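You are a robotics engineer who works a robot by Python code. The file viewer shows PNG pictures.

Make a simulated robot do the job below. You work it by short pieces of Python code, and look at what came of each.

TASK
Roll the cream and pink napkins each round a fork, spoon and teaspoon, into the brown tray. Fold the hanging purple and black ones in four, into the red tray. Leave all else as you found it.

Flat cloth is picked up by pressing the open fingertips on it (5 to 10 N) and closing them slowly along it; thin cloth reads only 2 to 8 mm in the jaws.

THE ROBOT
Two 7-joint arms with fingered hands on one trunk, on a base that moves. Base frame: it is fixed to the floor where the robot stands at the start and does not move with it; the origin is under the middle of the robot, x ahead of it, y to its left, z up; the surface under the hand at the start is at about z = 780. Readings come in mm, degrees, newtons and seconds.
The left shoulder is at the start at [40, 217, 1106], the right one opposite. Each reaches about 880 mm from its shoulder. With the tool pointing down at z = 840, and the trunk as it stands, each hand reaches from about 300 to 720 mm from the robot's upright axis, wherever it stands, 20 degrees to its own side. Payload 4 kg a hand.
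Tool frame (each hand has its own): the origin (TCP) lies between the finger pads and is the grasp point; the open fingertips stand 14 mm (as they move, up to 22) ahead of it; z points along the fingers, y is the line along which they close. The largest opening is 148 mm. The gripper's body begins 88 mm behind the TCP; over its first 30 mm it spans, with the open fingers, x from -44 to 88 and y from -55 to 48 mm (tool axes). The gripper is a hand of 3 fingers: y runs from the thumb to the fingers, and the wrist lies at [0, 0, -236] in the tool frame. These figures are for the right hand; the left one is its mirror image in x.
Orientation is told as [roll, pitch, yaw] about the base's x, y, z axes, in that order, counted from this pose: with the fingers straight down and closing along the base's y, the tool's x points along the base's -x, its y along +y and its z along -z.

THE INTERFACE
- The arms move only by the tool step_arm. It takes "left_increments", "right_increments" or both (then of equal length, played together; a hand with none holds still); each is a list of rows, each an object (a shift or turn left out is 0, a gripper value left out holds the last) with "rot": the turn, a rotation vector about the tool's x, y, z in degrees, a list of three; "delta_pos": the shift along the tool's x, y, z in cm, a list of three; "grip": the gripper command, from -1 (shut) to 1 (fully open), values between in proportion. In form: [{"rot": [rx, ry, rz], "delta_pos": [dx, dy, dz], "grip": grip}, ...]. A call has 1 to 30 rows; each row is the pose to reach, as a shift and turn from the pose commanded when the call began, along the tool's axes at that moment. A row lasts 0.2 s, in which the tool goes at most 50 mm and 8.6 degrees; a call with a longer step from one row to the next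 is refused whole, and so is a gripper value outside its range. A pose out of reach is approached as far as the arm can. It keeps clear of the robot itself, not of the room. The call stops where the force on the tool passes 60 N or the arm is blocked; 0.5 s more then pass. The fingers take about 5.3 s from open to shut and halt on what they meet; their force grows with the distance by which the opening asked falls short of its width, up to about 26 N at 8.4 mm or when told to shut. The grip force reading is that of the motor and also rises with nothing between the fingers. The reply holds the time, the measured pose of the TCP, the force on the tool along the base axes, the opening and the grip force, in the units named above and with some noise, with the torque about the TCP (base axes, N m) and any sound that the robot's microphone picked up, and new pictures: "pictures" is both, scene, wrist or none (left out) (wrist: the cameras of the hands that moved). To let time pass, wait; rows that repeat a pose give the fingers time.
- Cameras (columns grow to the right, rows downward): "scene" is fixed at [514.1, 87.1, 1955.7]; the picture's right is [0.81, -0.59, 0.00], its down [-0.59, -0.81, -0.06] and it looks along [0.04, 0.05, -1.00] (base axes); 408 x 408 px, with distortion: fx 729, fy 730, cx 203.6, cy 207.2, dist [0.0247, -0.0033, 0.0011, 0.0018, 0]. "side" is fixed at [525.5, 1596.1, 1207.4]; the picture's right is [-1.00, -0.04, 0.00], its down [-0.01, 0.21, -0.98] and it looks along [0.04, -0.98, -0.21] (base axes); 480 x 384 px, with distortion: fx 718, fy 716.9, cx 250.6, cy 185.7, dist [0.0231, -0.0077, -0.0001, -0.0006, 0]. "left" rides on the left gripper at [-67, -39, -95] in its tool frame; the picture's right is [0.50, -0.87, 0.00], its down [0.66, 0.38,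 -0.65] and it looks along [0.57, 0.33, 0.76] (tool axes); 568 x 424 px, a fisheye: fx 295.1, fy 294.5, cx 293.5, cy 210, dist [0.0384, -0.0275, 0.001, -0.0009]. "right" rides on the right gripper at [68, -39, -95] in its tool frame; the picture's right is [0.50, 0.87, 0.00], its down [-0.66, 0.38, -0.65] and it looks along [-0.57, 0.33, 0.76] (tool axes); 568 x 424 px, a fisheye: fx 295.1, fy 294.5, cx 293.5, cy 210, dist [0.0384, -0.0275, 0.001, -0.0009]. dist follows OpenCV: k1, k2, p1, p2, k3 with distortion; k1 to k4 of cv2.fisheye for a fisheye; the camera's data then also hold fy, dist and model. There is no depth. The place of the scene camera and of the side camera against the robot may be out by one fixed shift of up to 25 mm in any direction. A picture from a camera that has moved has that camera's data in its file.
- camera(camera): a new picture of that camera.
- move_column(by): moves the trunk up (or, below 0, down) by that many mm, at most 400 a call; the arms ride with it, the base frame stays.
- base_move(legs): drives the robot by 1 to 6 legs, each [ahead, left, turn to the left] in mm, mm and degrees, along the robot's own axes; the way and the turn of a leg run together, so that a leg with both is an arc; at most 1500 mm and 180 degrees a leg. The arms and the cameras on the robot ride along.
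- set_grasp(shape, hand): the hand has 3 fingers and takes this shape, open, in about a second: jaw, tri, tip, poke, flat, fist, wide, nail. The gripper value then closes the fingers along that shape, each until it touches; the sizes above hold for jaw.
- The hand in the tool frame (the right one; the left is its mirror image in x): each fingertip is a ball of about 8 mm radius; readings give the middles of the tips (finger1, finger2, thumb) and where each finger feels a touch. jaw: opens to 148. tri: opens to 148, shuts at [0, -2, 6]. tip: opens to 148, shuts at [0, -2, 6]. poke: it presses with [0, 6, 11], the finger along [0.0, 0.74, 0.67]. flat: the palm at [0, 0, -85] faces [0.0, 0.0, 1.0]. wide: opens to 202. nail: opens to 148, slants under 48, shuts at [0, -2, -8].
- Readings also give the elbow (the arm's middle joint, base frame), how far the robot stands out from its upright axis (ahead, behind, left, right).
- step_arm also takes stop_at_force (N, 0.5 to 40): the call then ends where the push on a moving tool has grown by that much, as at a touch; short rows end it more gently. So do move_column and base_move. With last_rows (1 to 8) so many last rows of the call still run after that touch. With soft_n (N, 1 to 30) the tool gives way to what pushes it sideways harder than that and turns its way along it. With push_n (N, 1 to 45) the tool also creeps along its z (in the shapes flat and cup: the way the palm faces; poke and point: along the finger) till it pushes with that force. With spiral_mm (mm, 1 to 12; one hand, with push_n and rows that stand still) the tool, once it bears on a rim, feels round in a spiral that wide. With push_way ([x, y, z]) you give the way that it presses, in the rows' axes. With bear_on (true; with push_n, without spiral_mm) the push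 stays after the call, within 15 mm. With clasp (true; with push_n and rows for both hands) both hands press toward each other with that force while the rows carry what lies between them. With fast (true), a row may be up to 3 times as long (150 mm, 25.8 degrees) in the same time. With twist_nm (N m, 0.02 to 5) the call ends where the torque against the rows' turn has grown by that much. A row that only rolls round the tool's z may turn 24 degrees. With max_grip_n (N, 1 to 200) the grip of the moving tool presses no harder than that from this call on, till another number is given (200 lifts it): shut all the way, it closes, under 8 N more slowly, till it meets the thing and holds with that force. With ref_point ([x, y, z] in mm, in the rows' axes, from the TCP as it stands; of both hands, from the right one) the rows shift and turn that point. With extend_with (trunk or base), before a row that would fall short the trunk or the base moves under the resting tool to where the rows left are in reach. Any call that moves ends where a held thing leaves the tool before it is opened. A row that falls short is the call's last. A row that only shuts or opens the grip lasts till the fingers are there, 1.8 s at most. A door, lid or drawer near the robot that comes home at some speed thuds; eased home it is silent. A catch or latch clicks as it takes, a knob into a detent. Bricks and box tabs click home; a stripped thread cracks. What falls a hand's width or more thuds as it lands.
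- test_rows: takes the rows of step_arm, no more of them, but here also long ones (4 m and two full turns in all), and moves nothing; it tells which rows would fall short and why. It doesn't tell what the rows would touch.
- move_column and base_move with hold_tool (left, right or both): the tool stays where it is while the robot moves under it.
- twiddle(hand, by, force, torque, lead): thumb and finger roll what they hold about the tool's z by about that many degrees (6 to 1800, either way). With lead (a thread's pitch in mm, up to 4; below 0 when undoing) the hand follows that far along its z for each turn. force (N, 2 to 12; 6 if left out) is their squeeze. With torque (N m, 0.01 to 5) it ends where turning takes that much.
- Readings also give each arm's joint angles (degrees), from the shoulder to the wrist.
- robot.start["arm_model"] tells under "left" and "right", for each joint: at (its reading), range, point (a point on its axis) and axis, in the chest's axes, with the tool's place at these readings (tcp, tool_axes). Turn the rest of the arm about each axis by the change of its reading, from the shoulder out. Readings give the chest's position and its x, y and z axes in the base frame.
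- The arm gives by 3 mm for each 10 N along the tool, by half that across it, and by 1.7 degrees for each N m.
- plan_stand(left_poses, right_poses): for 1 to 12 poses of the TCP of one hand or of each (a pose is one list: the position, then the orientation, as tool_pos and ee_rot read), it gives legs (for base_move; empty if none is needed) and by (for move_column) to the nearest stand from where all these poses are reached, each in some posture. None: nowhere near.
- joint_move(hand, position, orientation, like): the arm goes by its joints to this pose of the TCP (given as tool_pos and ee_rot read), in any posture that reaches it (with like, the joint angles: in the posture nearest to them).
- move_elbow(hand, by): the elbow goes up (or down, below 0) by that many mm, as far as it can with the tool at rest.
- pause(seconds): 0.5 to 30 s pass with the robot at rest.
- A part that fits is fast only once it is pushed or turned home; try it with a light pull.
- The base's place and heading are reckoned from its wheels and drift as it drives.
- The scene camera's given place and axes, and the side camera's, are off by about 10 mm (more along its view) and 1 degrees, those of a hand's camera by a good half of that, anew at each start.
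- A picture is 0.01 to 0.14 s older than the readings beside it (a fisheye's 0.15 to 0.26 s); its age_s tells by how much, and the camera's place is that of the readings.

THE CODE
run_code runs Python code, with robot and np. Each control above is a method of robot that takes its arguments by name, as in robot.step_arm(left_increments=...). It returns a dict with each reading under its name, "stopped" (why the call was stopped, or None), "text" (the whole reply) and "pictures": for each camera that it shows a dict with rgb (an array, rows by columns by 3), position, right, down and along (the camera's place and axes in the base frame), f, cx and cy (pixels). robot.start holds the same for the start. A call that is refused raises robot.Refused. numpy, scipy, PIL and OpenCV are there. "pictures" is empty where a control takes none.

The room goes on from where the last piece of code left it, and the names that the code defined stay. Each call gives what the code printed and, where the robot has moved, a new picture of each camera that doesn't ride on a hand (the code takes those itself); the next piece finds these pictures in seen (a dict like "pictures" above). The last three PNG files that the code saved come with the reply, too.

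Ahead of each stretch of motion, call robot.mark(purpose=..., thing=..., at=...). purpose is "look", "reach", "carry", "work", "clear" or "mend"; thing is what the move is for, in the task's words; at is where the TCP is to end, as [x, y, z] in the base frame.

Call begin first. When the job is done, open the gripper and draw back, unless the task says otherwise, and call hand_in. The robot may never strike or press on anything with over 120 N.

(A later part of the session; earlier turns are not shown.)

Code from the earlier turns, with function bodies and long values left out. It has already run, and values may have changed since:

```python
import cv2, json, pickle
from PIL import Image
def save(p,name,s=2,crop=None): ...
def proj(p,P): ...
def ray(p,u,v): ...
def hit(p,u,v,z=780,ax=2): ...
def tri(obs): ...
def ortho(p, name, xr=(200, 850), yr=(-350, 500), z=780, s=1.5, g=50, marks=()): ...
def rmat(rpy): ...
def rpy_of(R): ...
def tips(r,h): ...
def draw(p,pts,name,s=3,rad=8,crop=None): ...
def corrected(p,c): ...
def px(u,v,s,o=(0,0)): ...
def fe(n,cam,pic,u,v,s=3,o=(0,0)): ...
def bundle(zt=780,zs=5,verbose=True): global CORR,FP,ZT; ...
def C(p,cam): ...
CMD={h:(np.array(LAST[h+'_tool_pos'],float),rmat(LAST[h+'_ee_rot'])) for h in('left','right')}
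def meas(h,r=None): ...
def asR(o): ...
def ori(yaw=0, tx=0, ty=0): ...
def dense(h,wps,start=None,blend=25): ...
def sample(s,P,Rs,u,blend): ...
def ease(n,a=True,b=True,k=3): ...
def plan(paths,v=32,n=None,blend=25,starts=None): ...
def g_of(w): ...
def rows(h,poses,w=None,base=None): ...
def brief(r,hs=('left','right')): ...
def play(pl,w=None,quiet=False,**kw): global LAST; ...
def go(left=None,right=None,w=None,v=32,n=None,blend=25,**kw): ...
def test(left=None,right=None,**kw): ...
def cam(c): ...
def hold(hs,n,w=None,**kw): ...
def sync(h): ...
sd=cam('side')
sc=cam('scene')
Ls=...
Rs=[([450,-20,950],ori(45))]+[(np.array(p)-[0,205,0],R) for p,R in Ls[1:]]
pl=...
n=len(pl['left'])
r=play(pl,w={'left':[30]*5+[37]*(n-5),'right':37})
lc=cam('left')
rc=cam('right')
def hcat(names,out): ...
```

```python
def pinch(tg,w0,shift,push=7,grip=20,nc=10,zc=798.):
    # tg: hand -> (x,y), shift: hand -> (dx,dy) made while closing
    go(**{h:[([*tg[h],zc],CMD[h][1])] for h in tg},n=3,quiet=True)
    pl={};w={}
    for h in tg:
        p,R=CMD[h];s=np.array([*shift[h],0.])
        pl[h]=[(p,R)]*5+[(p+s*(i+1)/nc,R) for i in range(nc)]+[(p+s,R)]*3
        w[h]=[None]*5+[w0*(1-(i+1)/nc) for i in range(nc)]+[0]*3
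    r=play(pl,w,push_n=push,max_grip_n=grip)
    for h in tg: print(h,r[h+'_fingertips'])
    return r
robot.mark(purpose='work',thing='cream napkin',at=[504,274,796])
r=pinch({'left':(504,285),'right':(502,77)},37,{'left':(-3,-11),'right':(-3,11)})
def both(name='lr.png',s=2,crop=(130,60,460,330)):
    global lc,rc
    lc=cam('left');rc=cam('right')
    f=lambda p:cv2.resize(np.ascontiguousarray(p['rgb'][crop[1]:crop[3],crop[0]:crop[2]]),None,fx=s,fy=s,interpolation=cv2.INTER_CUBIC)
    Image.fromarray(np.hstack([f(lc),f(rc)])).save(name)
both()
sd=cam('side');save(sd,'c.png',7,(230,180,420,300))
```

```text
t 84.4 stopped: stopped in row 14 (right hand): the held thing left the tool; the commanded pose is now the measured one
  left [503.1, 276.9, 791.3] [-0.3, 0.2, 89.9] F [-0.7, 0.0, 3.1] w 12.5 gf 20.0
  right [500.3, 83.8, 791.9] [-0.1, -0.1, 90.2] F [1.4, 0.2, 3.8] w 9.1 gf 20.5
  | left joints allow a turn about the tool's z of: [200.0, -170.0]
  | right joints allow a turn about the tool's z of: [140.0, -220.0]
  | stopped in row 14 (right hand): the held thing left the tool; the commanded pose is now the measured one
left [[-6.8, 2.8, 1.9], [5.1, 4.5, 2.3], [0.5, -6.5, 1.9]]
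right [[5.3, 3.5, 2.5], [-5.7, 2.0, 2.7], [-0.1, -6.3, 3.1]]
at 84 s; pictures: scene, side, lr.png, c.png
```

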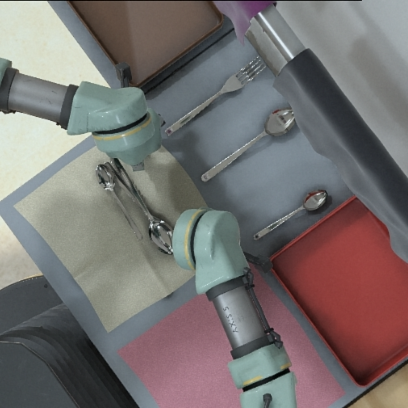

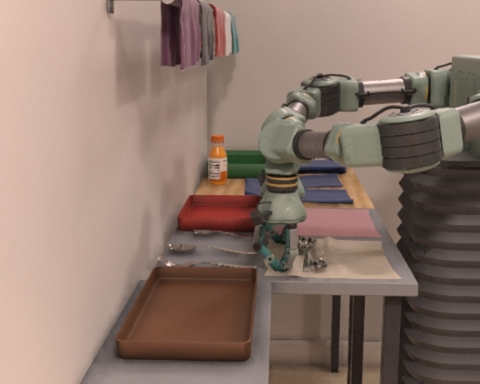

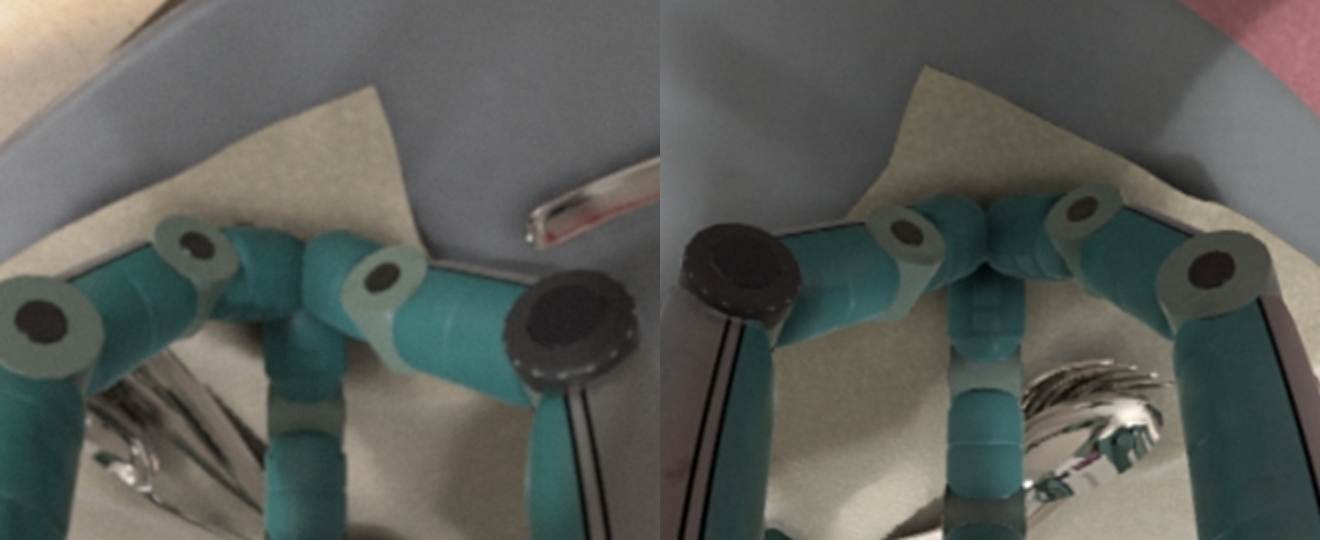

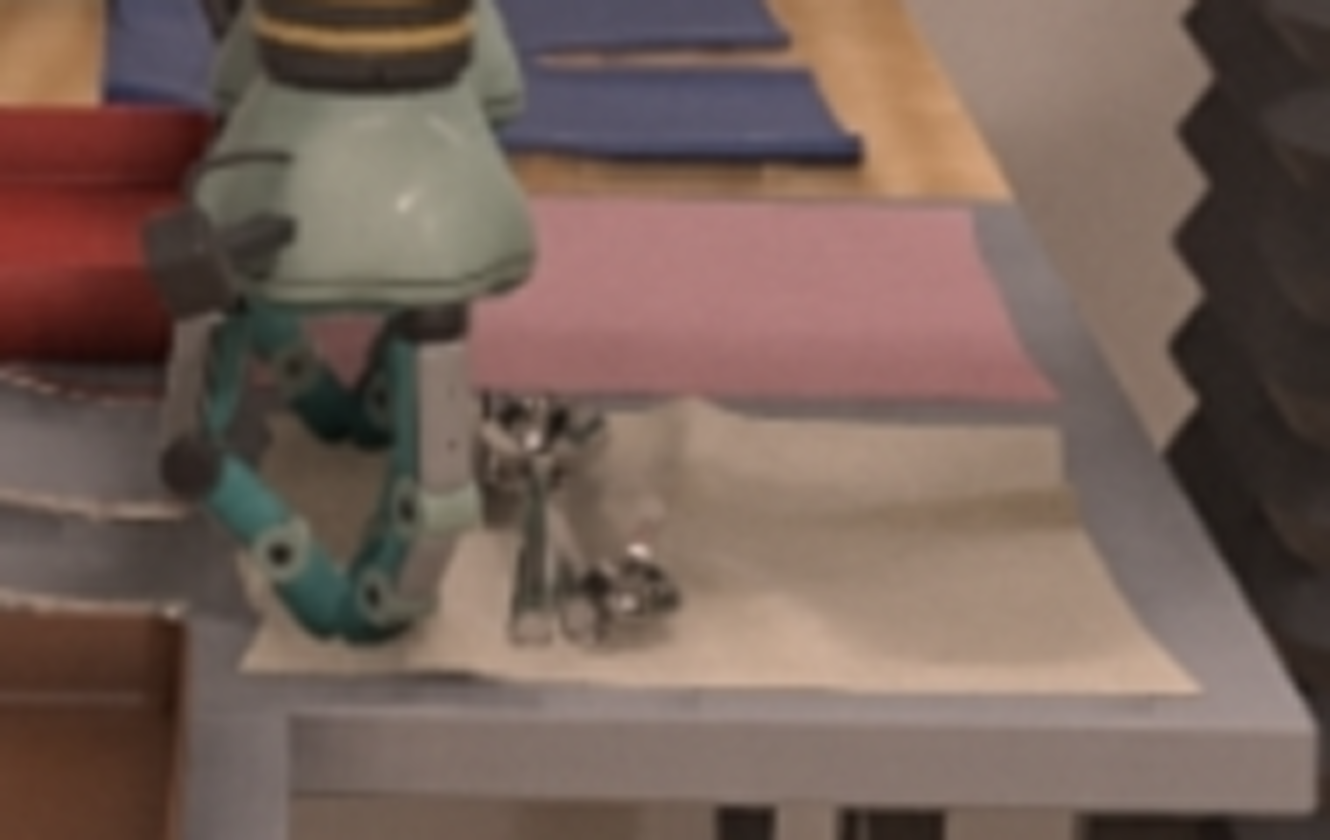

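```python
ortho(lc,'o1.png',xr=(440,570),yr=(200,340),s=5,g=10,z=782,marks=tips(r,'left'));ortho(rc,'o2.png',xr=(440,570),yr=(20,160),s=5,g=10,z=782,marks=tips(r,'right'))
hcat(['o1.png','o2.png'],'o.png')
save(lc,'l.png',2);save(rc,'r.png',2)
print(r['text'])
```

```text
clock: 84.4
left_tool_pos: [503.1, 276.9, 791.3]
left_ee_rot: [-0.3, 0.2, 89.9]
left_ft_force: [-0.7, 0.0, 3.1]
left_wrist_torque: [-0.06, -0.03, 0.0]
left_width: 12.5
left_grip_force: 20.0
left_shape: jaw
left_fingertips: [[-6.8, 2.8, 1.9], [5.1, 4.5, 2.3], [0.5, -6.5, 1.9]]
left_joint angles: [81.6, 48.7, -91.1, 99.2, -127.9, 100.1, 20.0]
left_elbow: [300.0, 471.0, 1065.0]
right_tool_pos: [500.3, 83.8, 791.9]
right_ee_rot: [-0.1, -0.1, 90.2]
right_ft_force: [1.4, 0.2, 3.8]
right_wrist_torque: [-0.03, 0.1, 0.02]
right_width: 9.1
right_grip_force: 20.5
right_shape: jaw
right_fingertips: [[5.3, 3.5, 2.5], [-5.7, 2.0, 2.7], [-0.1, -6.3, 3.1]]
right_joint angles: [87.7, -1.6, -100.9, 74.9, -117.9, 94.1, 48.4]
right_elbow: [404.0, -177.0, 1084.0]
left joints allow a turn about the tool's z of: [200.0, -170.0]
right joints allow a turn about the tool's z of: [140.0, -220.0]
trunk travel left (down, up): [-274.0, 232.0]
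robot x, y, heading: [-1.4, 2.6, 0.2]
stands out: [560.0, 280.0, 540.0, 280.0]
chest position: [4.7, 1.7, 1103.4]
chest axes: [[1.0, 0.0001, -0.0043], [-0.0001, 1.0, -0.0016], [0.0043, 0.0016, 1.0]]
stopped in row 14 (right hand): the held thing left the tool; the commanded pose is now the measured one
at 84 s; pictures: o.png, l.png, r.png
```

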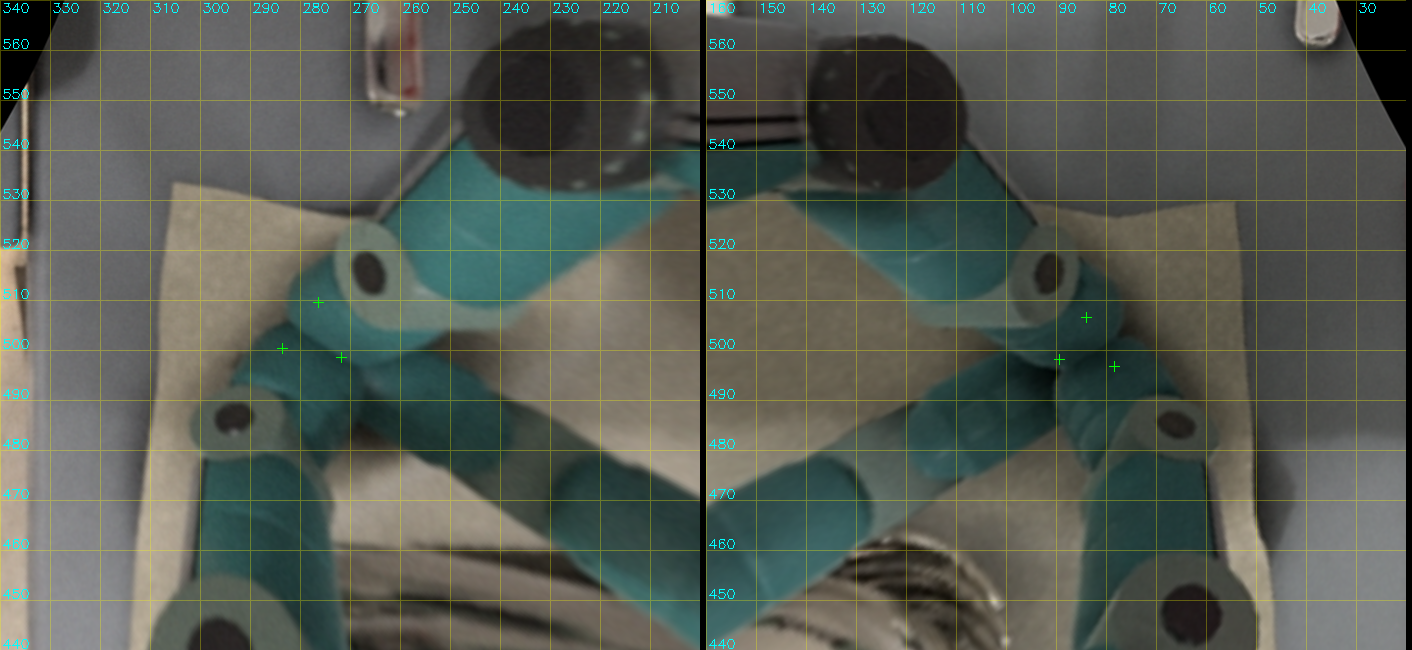

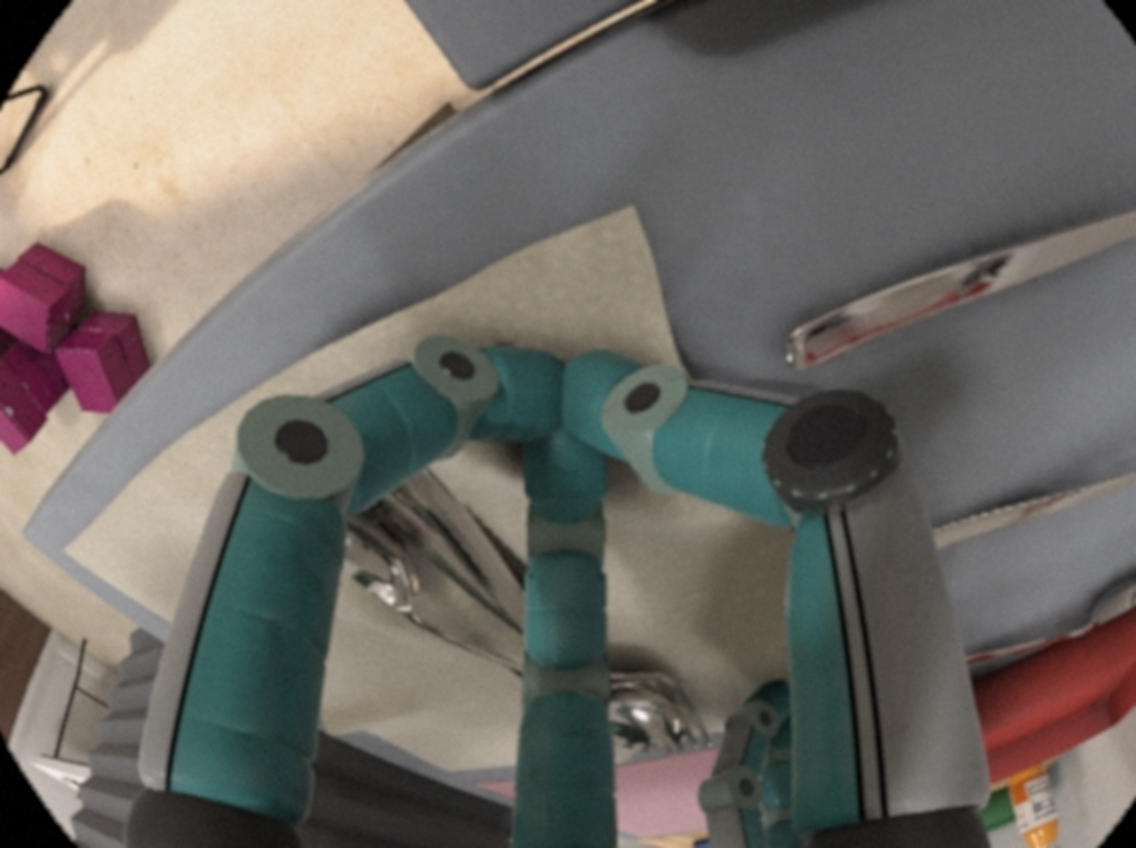

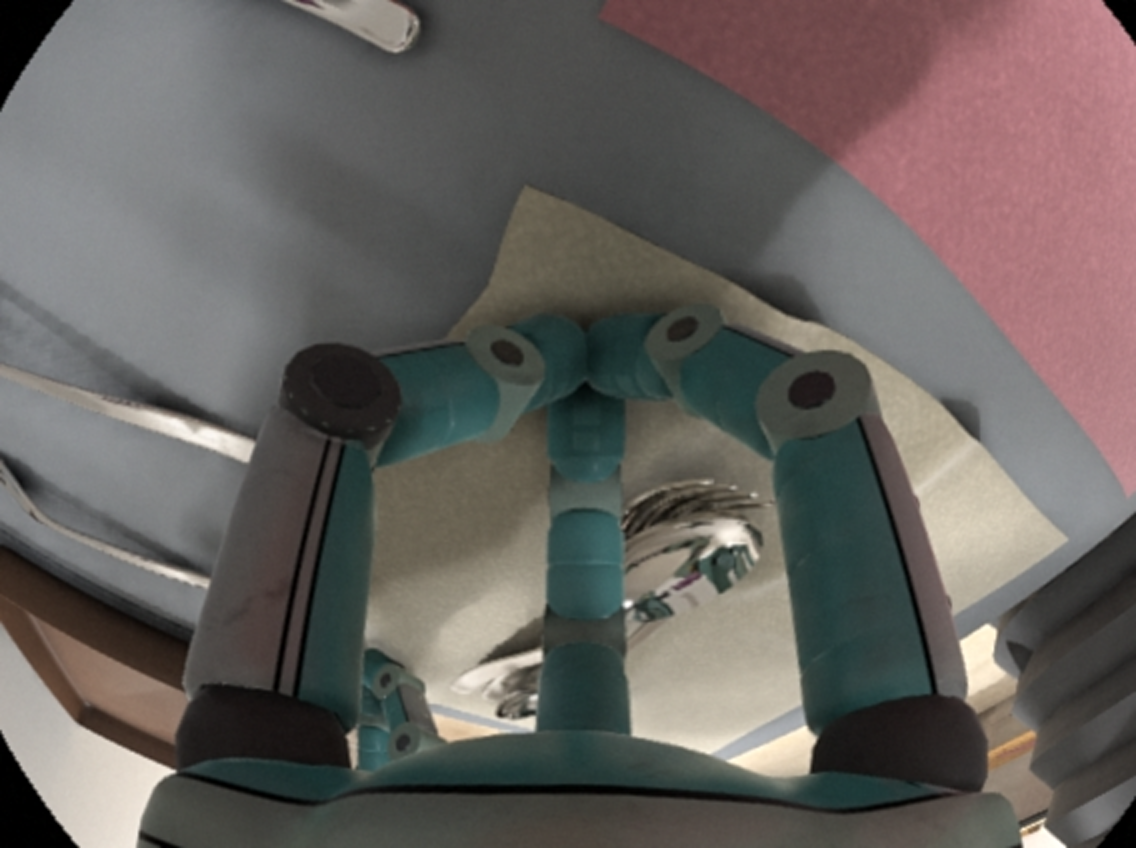

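```python
robot.mark(purpose='work',thing='cream napkin',at=[495,277,818])
r=go(left=[([499,277,818],ori(90))],right=[([496,84,818],ori(90))],w={'left':0,'right':0},v=6)
print(r['left_fingertips'],r['right_fingertips'])
both()
sd=cam('side');save(sd,'c.png',7,(230,180,420,300))
```

```text
t 85.4 stopped: stopped in row 3 (left hand): the held thing left the tool; the commanded pose is now the measured one
  left [501.7, 277.5, 797.7] [-0.3, 0.2, 89.9] F [0.0, -0.2, 0.0] w 0.0 gf 0.0
  right [498.6, 83.7, 797.0] [0.0, -0.1, 90.1] F [0.4, 0.6, -0.4] w 1.8 gf 0.1
  | left joints allow a turn about the tool's z of: [200.0, -180.0]
  | right joints allow a turn about the tool's z of: [140.0, -220.0]
  | stopped in row 3 (left hand): the held thing left the tool; the commanded pose is now the measured one
[[-7.5, 4.2, 6.3], [7.7, 5.3, 6.4], [-0.2, -7.8, 6.0]] [[7.3, 4.3, 6.4], [-6.8, 3.8, 6.4], [0.4, -9.5, 6.5]]
at 85 s; pictures: scene, side, lr.png, c.png
```

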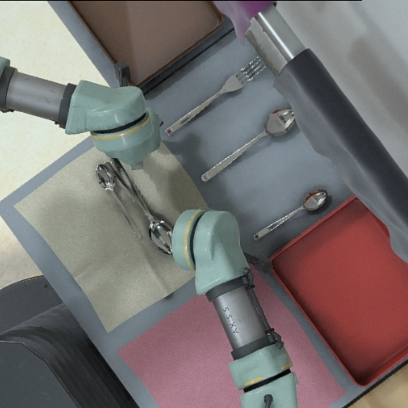

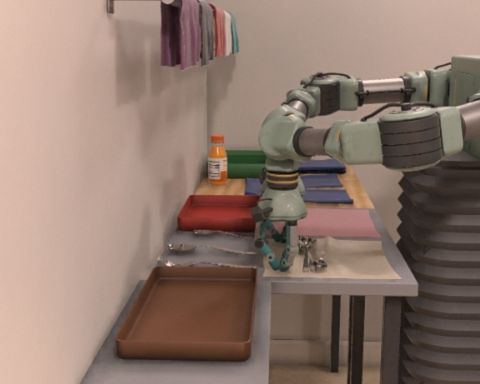

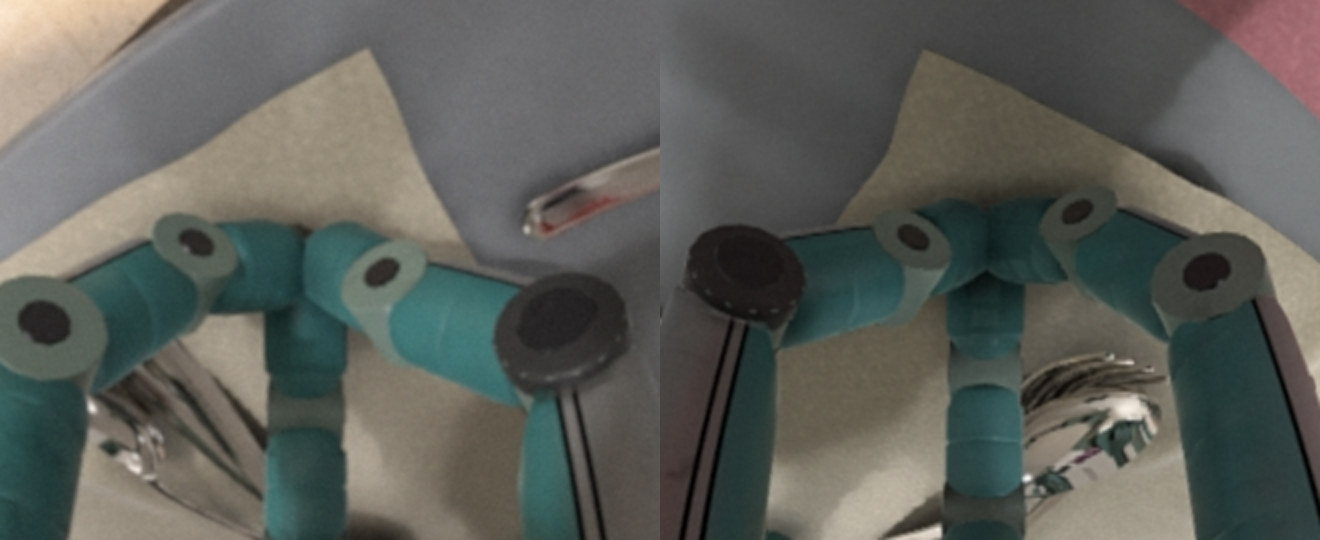

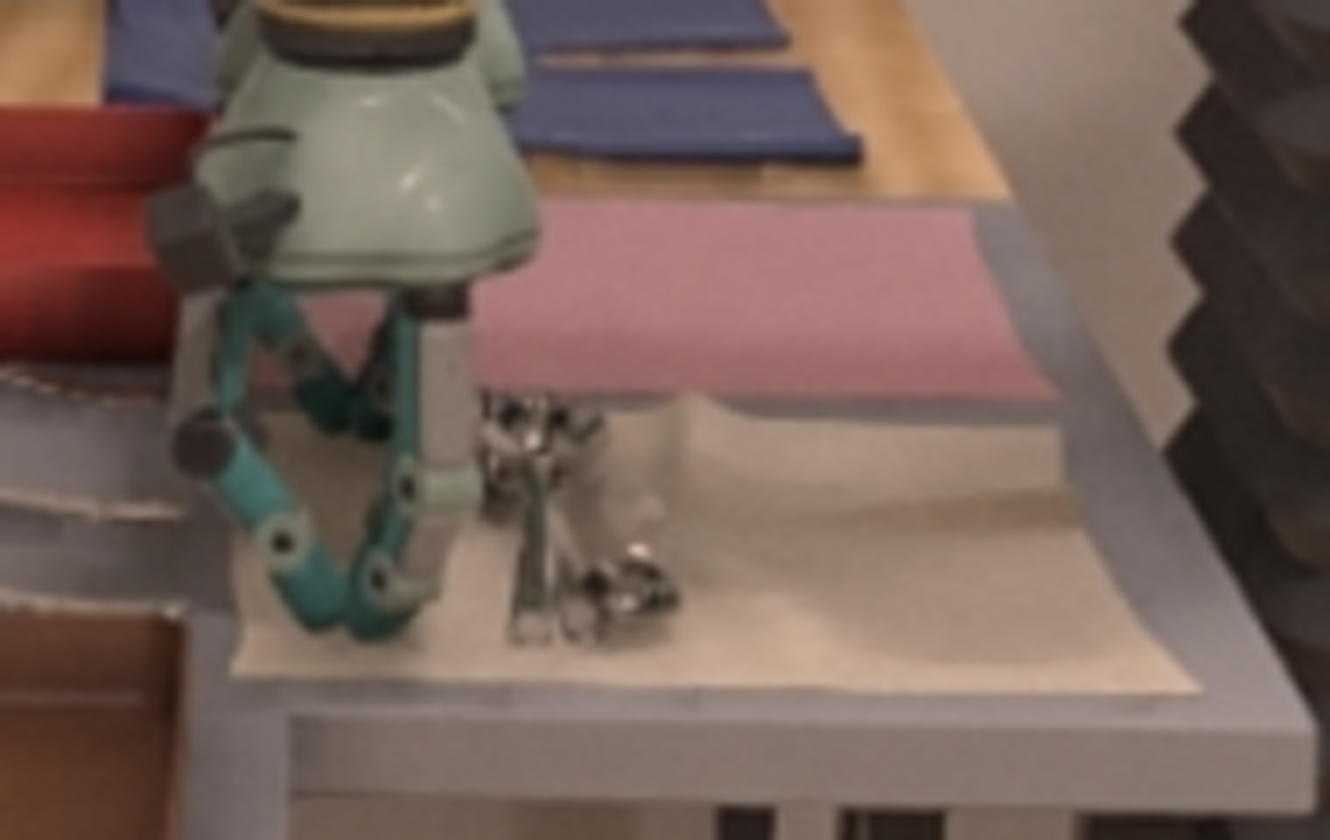

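```python
def tip_local(h,w):
    r_=w/2+7.7;m=1 if h=='right' else -1
    return np.array([[m*.866*r_,.5*r_,6.],[-m*.866*r_,.5*r_,6.],[0,-r_,6.]])
def tcp_for(h,R,w,i,P): return np.array(P,float)-R@tip_local(h,w)[i]
RL=ori(60,0,10);RR=ori(120,0,-10)
for h,R in(('left',RL),('right',RR)): print(h,(tip_local(h,53)@R.T).round(1).tolist())
pl_=tcp_for('left',RL,53,2,[532,295,800]);pr_=tcp_for('right',RR,53,2,[529,66,800]);print(pl_,pr_)
robot.mark(purpose='mend',thing='cream napkin',at=pl_.tolist())
pl=plan({'left':[([502,282,812],ori(85,0,2)),(pl_+[0,0,4],RL),(pl_,RL)],'right':[([499,79,812],ori(95,0,-2)),(pr_+[0,0,4],RR),(pr_,RR)]},v=20,blend=10)
n=len(pl['left']);print(n)
r=play(pl,w={h:[0,10]+[53]*(n-2) for h in pl})
lc=cam('left');rc=cam('right')
print(tips(r,'left').round(1),tips(r,'right').round(1))
ortho(lc,'o1.png',xr=(440,570),yr=(220,360),s=5,g=10,z=782,marks=tips(r,'left'));ortho(rc,'o2.png',xr=(440,570),yr=(0,140),s=5,g=10,z=782,marks=tips(r,'right'))
hcat(['o1.png','o2.png'],'o.png');both()
sd=cam('side');save(sd,'c.png',7,(230,180,420,300))
```

```text
left [[-0.0, 34.7, 0.0], [-29.6, -15.8, -8.9], [29.6, -15.8, -8.9]]
right [[-0.0, -34.7, 0.0], [-29.6, 15.8, -8.9], [29.6, 15.8, -8.9]]
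[502.38193119 310.79832351 808.87823036] [499.38193119  50.20167649 808.87823036]
11
t 88.2 stopped: None
  left [502.7, 310.6, 808.9] [5.1, -8.7, 59.8] F [-0.2, -0.3, 0.7] w 53.0 gf 0.1
  right [499.5, 50.4, 809.0] [5.2, 8.5, 120.5] F [0.0, 0.6, 0.6] w 51.5 gf 0.0
  | left joints allow a turn about the tool's z of: [170.0, -200.0]
  | right joints allow a turn about the tool's z of: [180.0, -190.0]
[[502.6 345.9 809.4]
 [472.6 293.  799.7]
 [533.  294.9 799.8]] [[500.   14.7 808.6]
 [469.8  66.8 800.6]
 [529.4  67.1 799.9]]
at 88 s; pictures: scene, side, o.png, lr.png, c.png
```

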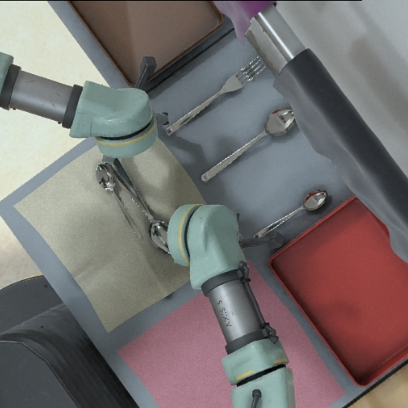

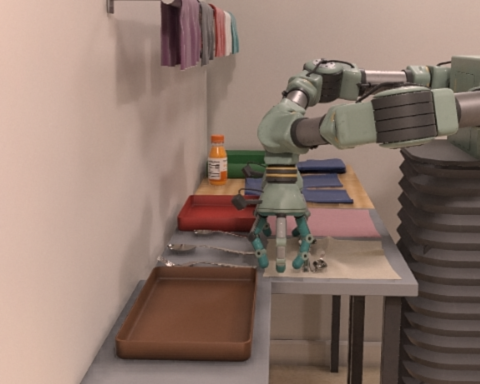

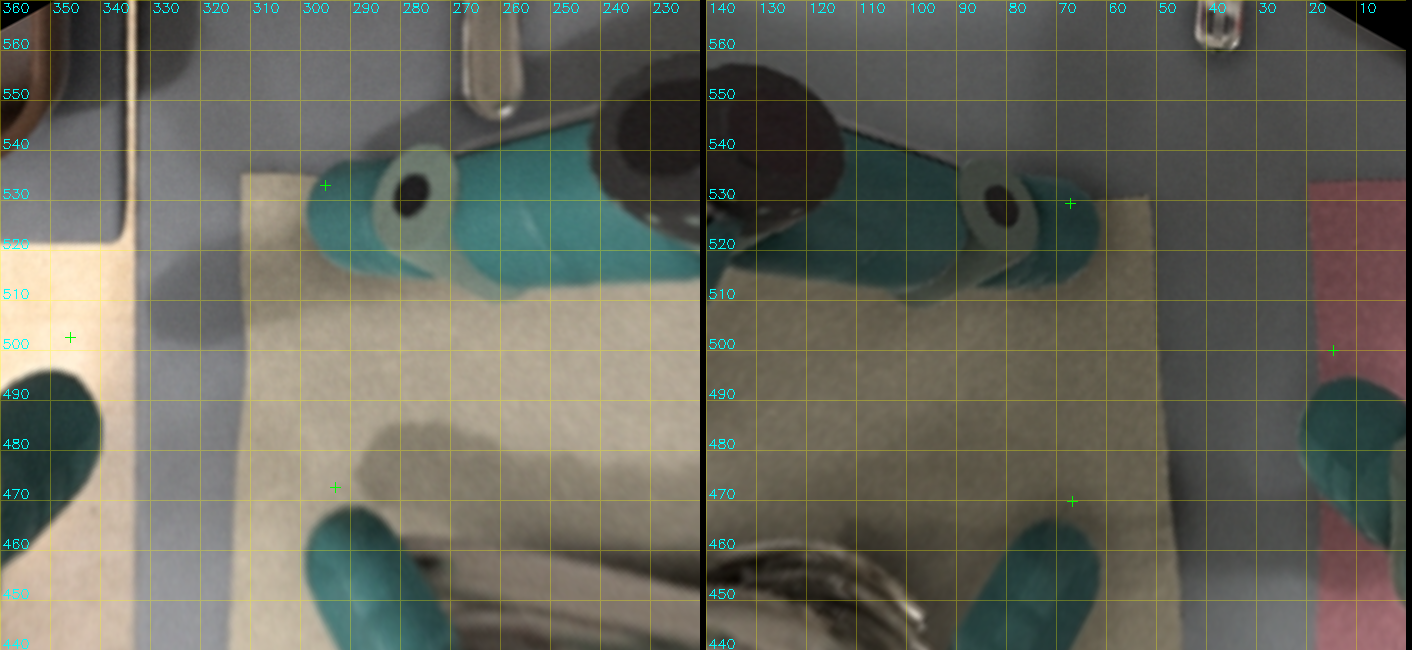

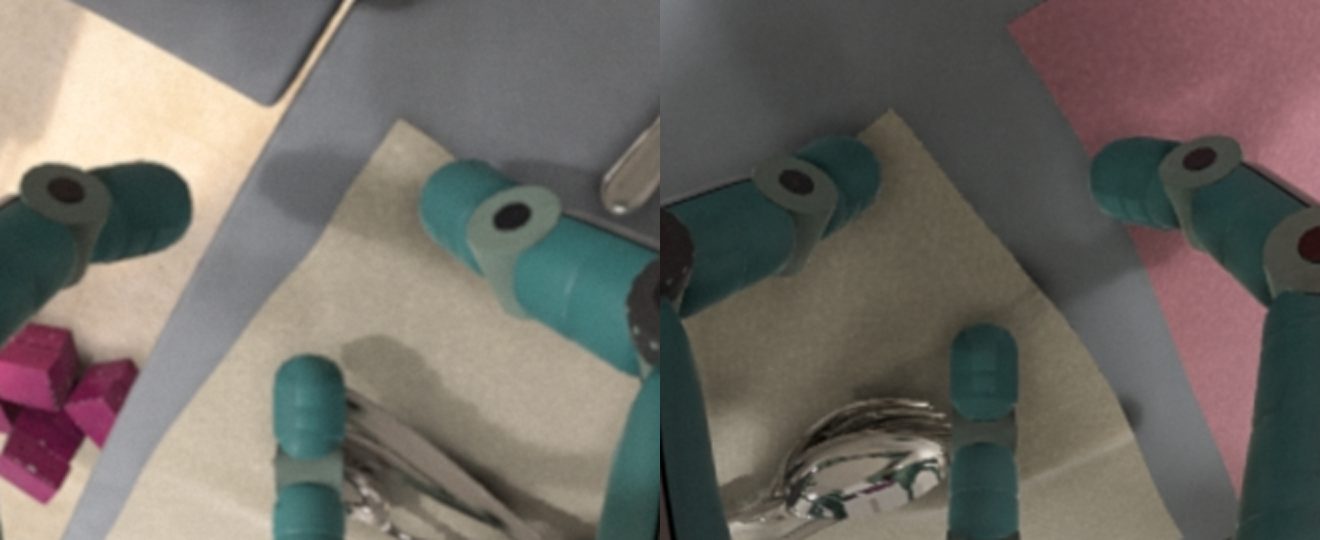

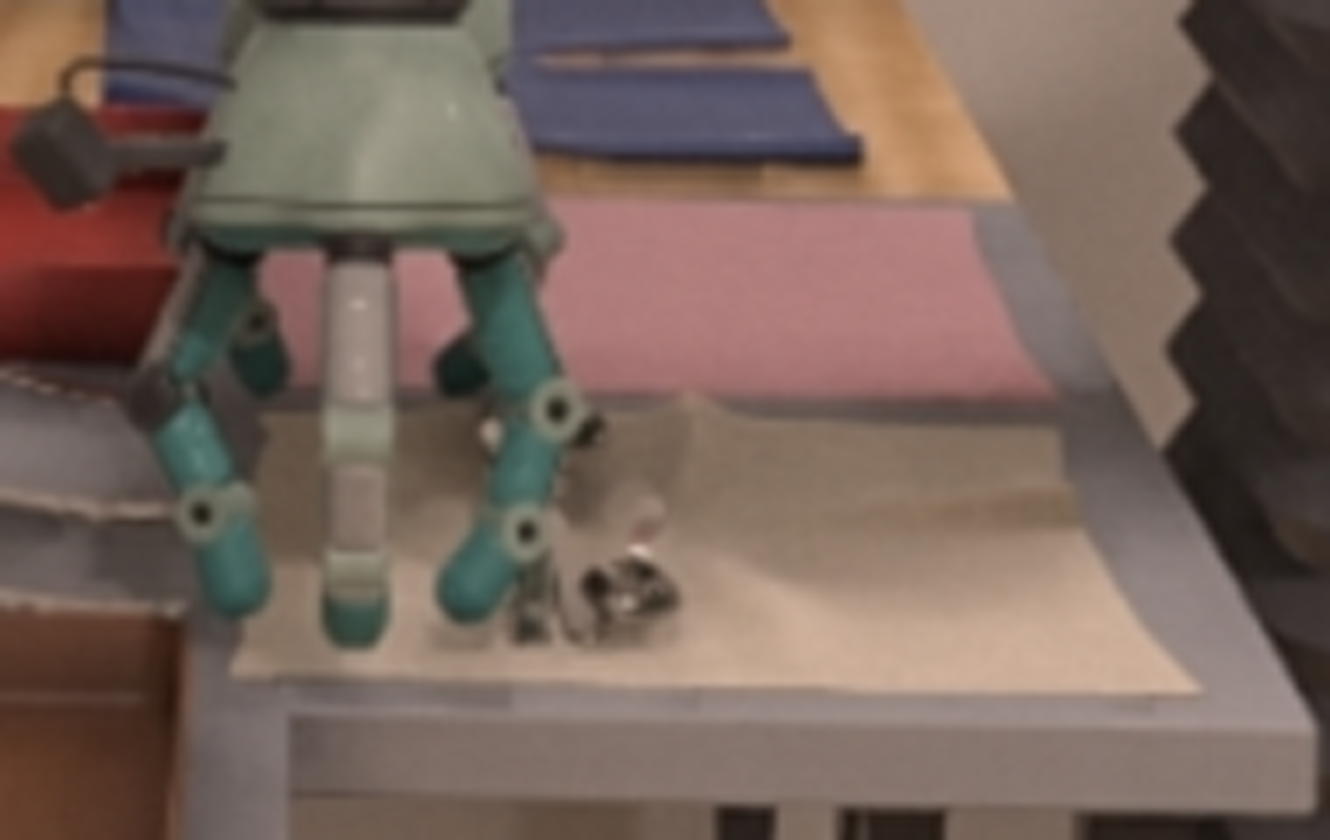

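```python
def close_path(h,w0,w1,n,keep=1,pre=0):
    p,R=CMD[h];ws=[w0+(w1-w0)*(i+1)/n for i in range(n)]
    k=lambda w: tip_local(h,w)[keep].mean(0) if isinstance(keep,list) else tip_local(h,w)[keep]
    return [(p,R)]*pre+[(p+R@(k(w0)-k(w)),R) for w in ws],[None]*pre+ws
robot.mark(purpose='work',thing='cream napkin',at=[488,303,797])
go(left=[(CMD['left'][0]-[0,0,7],RL)],right=[(CMD['right'][0]-[0,0,7],RR)],n=3,quiet=True)
a={h:close_path(h,53,22,9,1,4) for h in('left','right')}
r=play({h:a[h][0] for h in a},{h:a[h][1] for h in a},push_n=5,max_grip_n=26)
print(tips(r,'left').round(1),tips(r,'right').round(1))
both()
sd=cam('side');save(sd,'c.png',7,(230,180,420,300))
```

```text
t 92.4 stopped: stopped in row 13 (right hand): the held thing left the tool; the commanded pose is now the measured one
  left [492.0, 304.7, 797.2] [4.4, -8.7, 59.9] F [0.0, 0.0, 0.7] w 26.3 gf 3.3
  right [487.3, 55.8, 794.4] [5.0, 8.6, 120.4] F [-0.1, -0.5, 5.8] w 21.6 gf 0.1
  | right_touch: [-, -, [-4.4, -14.8, 12.4]]
  | left joints allow a turn about the tool's z of: [180.0, -200.0]
  | right joints allow a turn about the tool's z of: [170.0, -190.0]
  | stopped in row 13 (right hand): the held thing left the tool; the commanded pose is now the measured one
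[[491.9 318.  794.7]
 [481.1 299.5 792.7]
 [512.4 294.  791.3]] [[487.4  36.8 792.8]
 [474.8  62.  788.9]
 [499.3  62.2 789.1]]
at 92 s; pictures: scene, side, lr.png, c.png
```

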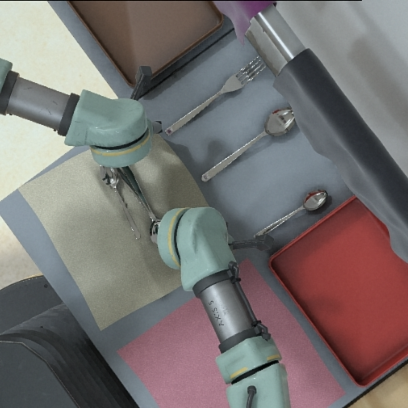

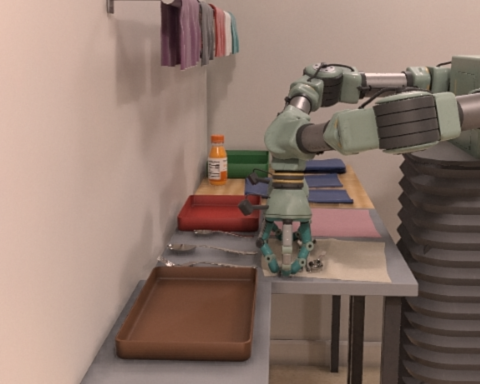

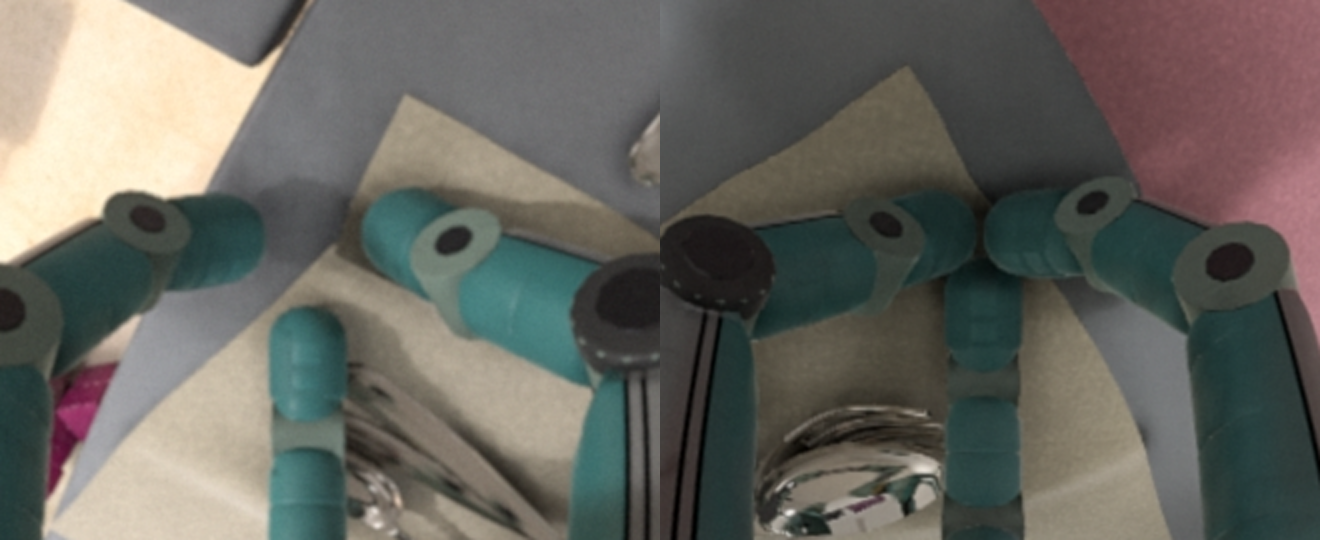

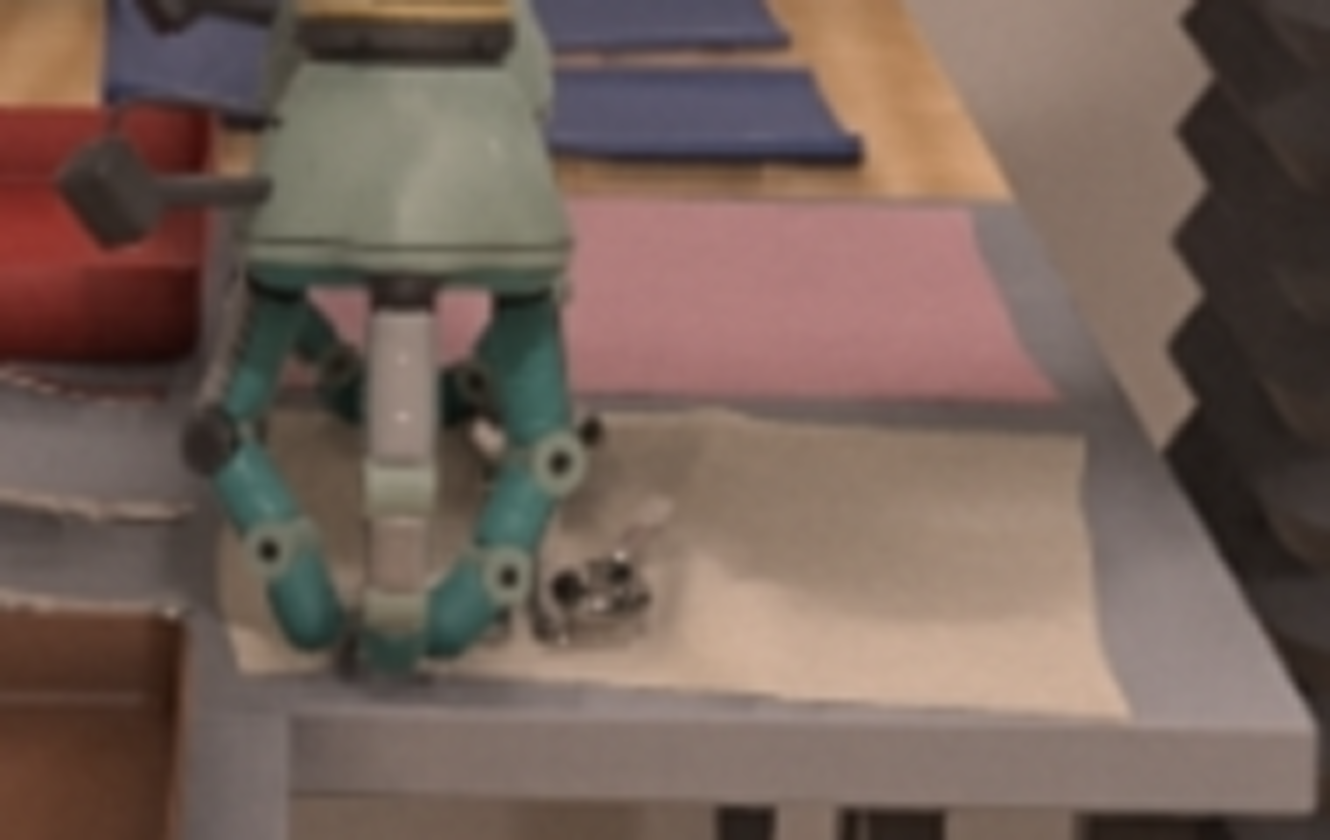

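```python
ortho(lc,'o1.png',xr=(440,570),yr=(220,360),s=5,g=10,z=782,marks=tips(r,'left'));ortho(rc,'o2.png',xr=(440,570),yr=(0,140),s=5,g=10,z=782,marks=tips(r,'right'))
hcat(['o1.png','o2.png'],'o.png')
sc=cam('scene');ortho(sc,'o3.png',xr=(240,580),yr=(0,360),s=3,g=20,z=782)
save(lc,'l.png',2)
print(r['text'])
```

```text
clock: 92.4
left_tool_pos: [492.0, 304.7, 797.2]
left_ee_rot: [4.4, -8.7, 59.9]
left_ft_force: [0.0, 0.0, 0.7]
left_wrist_torque: [-0.03, 0.01, 0.0]
left_width: 26.3
left_grip_force: 3.3
left_shape: jaw
left_fingertips: [[-10.9, 6.4, 4.7], [10.5, 6.6, 3.5], [-0.1, -23.4, 4.2]]
left_joint angles: [89.1, 48.0, -102.1, 102.7, -131.9, 103.1, -5.8]
left_elbow: [306.0, 468.0, 1094.0]
right_tool_pos: [487.3, 55.8, 794.4]
right_ee_rot: [5.0, 8.6, 120.4]
right_ft_force: [-0.1, -0.5, 5.8]
right_wrist_torque: [-0.01, 0.05, -0.02]
right_width: 21.6
right_grip_force: 0.1
right_shape: jaw
right_fingertips: [[16.0, 9.1, 4.9], [-12.4, 7.3, 4.3], [-0.3, -14.0, 4.1]]
right_touch: [-, -, [-4.4, -14.8, 12.4]]
right_joint angles: [92.9, -4.5, -109.3, 76.0, -114.1, 97.7, 19.5]
right_elbow: [402.0, -159.0, 1112.0]
left joints allow a turn about the tool's z of: [180.0, -200.0]
right joints allow a turn about the tool's z of: [170.0, -190.0]
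trunk travel left (down, up): [-274.0, 232.0]
robot x, y, heading: [-1.4, 2.6, 0.2]
stands out: [590.0, 280.0, 540.0, 280.0]
chest position: [4.7, 1.8, 1103.4]
chest axes: [[1.0, 0.0001, -0.0042], [-0.0001, 1.0, -0.0016], [0.0042, 0.0016, 1.0]]
stopped in row 13 (right hand): the held thing left the tool; the commanded pose is now the measured one
at 92 s; pictures: o.png, o3.png, l.png
```

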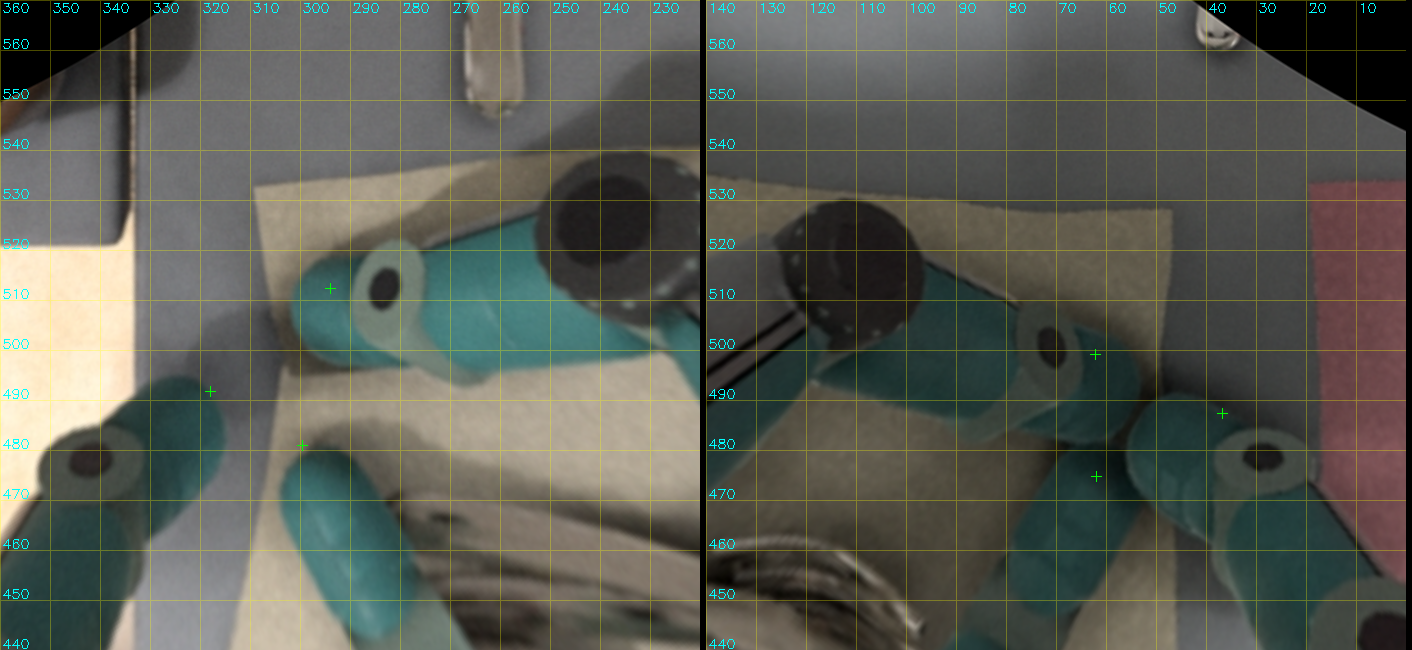

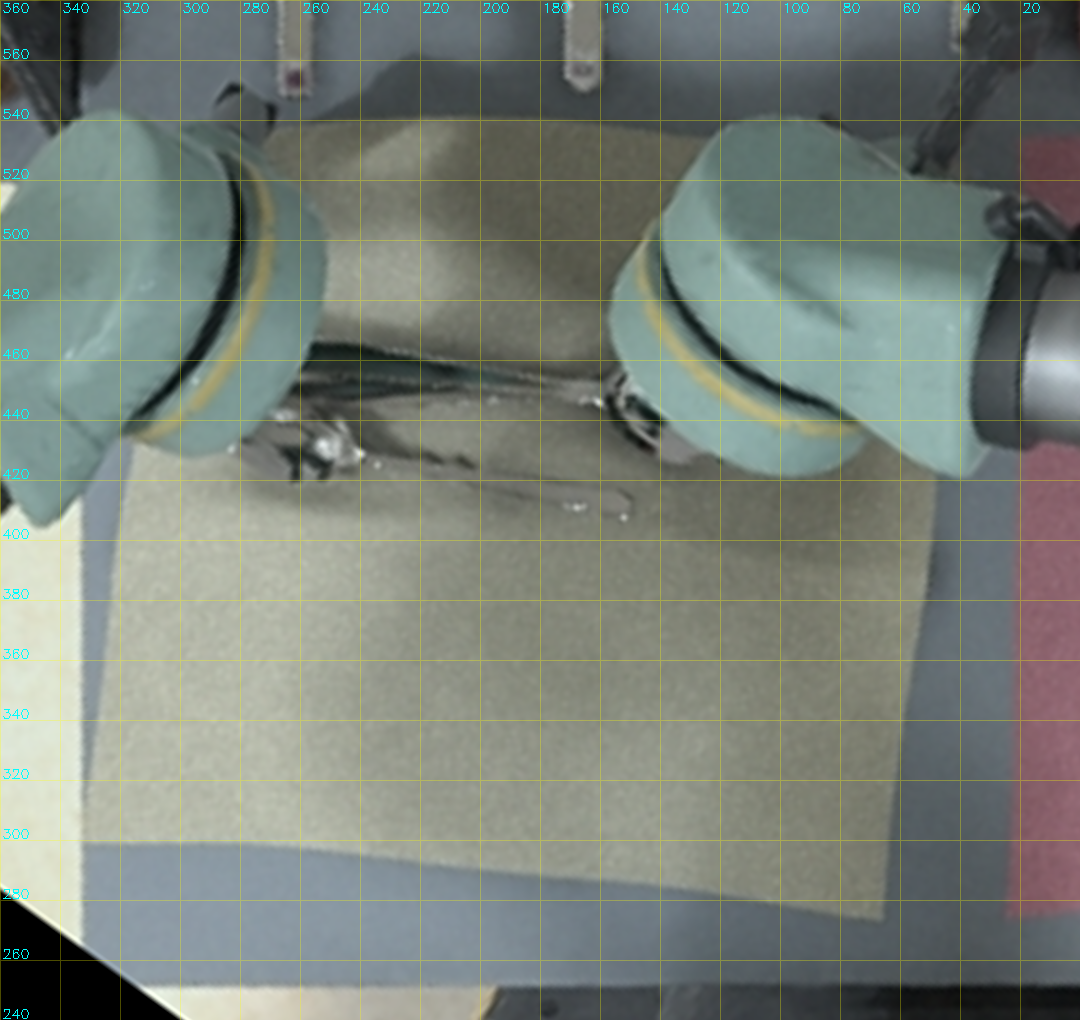

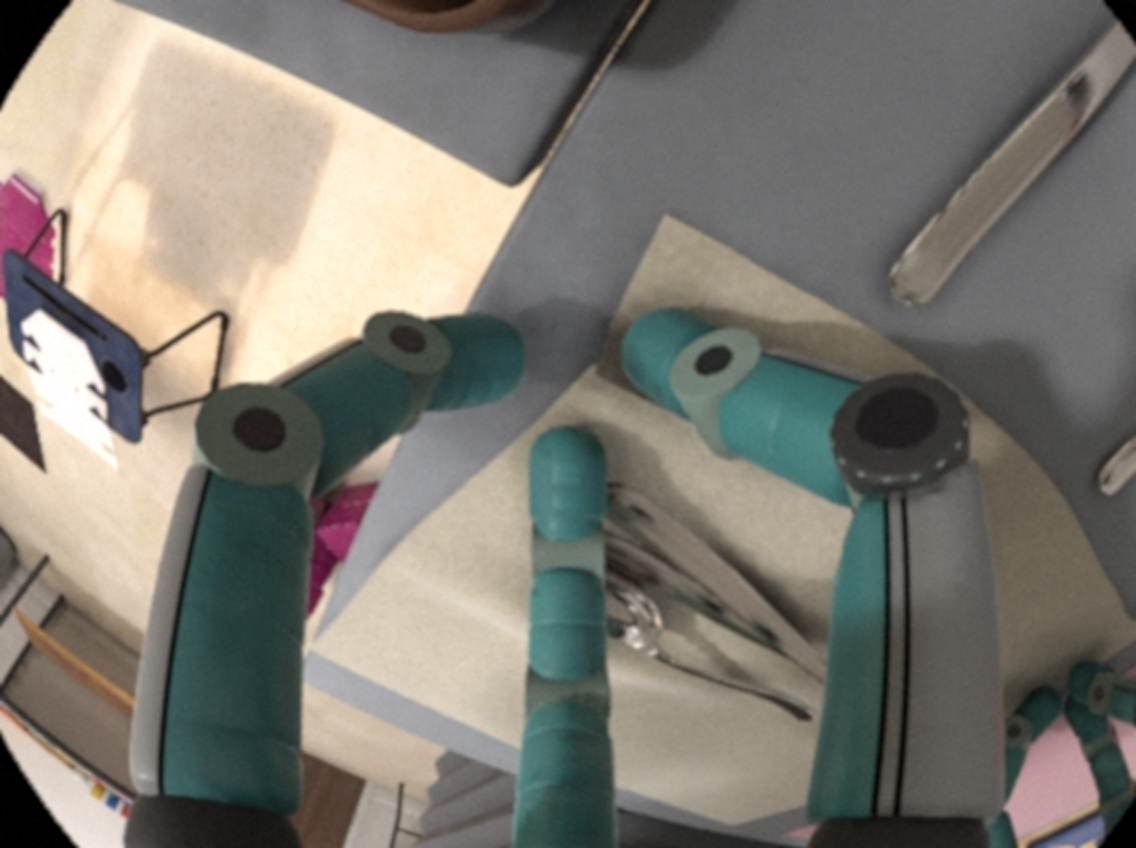

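```python
robot.mark(purpose='work',thing='cream napkin',at=[495,293,796.5])
r=go(left=[([495,293,796.5],RL)],w={'left':[26,22,16,10,4,0,0,0]},n=8)
print(tips(r,'left').round(1))
lc=cam('left');save(lc,'l.png',2)
sd=cam('side');save(sd,'c.png',7,(230,180,420,300))
```

```text
t 94.7 stopped: None
  left [494.6, 293.1, 796.8] [4.9, -8.7, 59.9] F [-0.3, 0.1, 1.8] w 0.0 gf 14.5
  | right_touch: [-, [-18.0, 5.2, 15.0], [-4.7, -20.6, 15.5]]
  | left joints allow a turn about the tool's z of: [180.0, -200.0]
[[493.6 301.1 790.2]
 [489.5 293.2 789.8]
 [498.5 291.  791.8]]
at 95 s; pictures: scene, side, l.png, c.png
```

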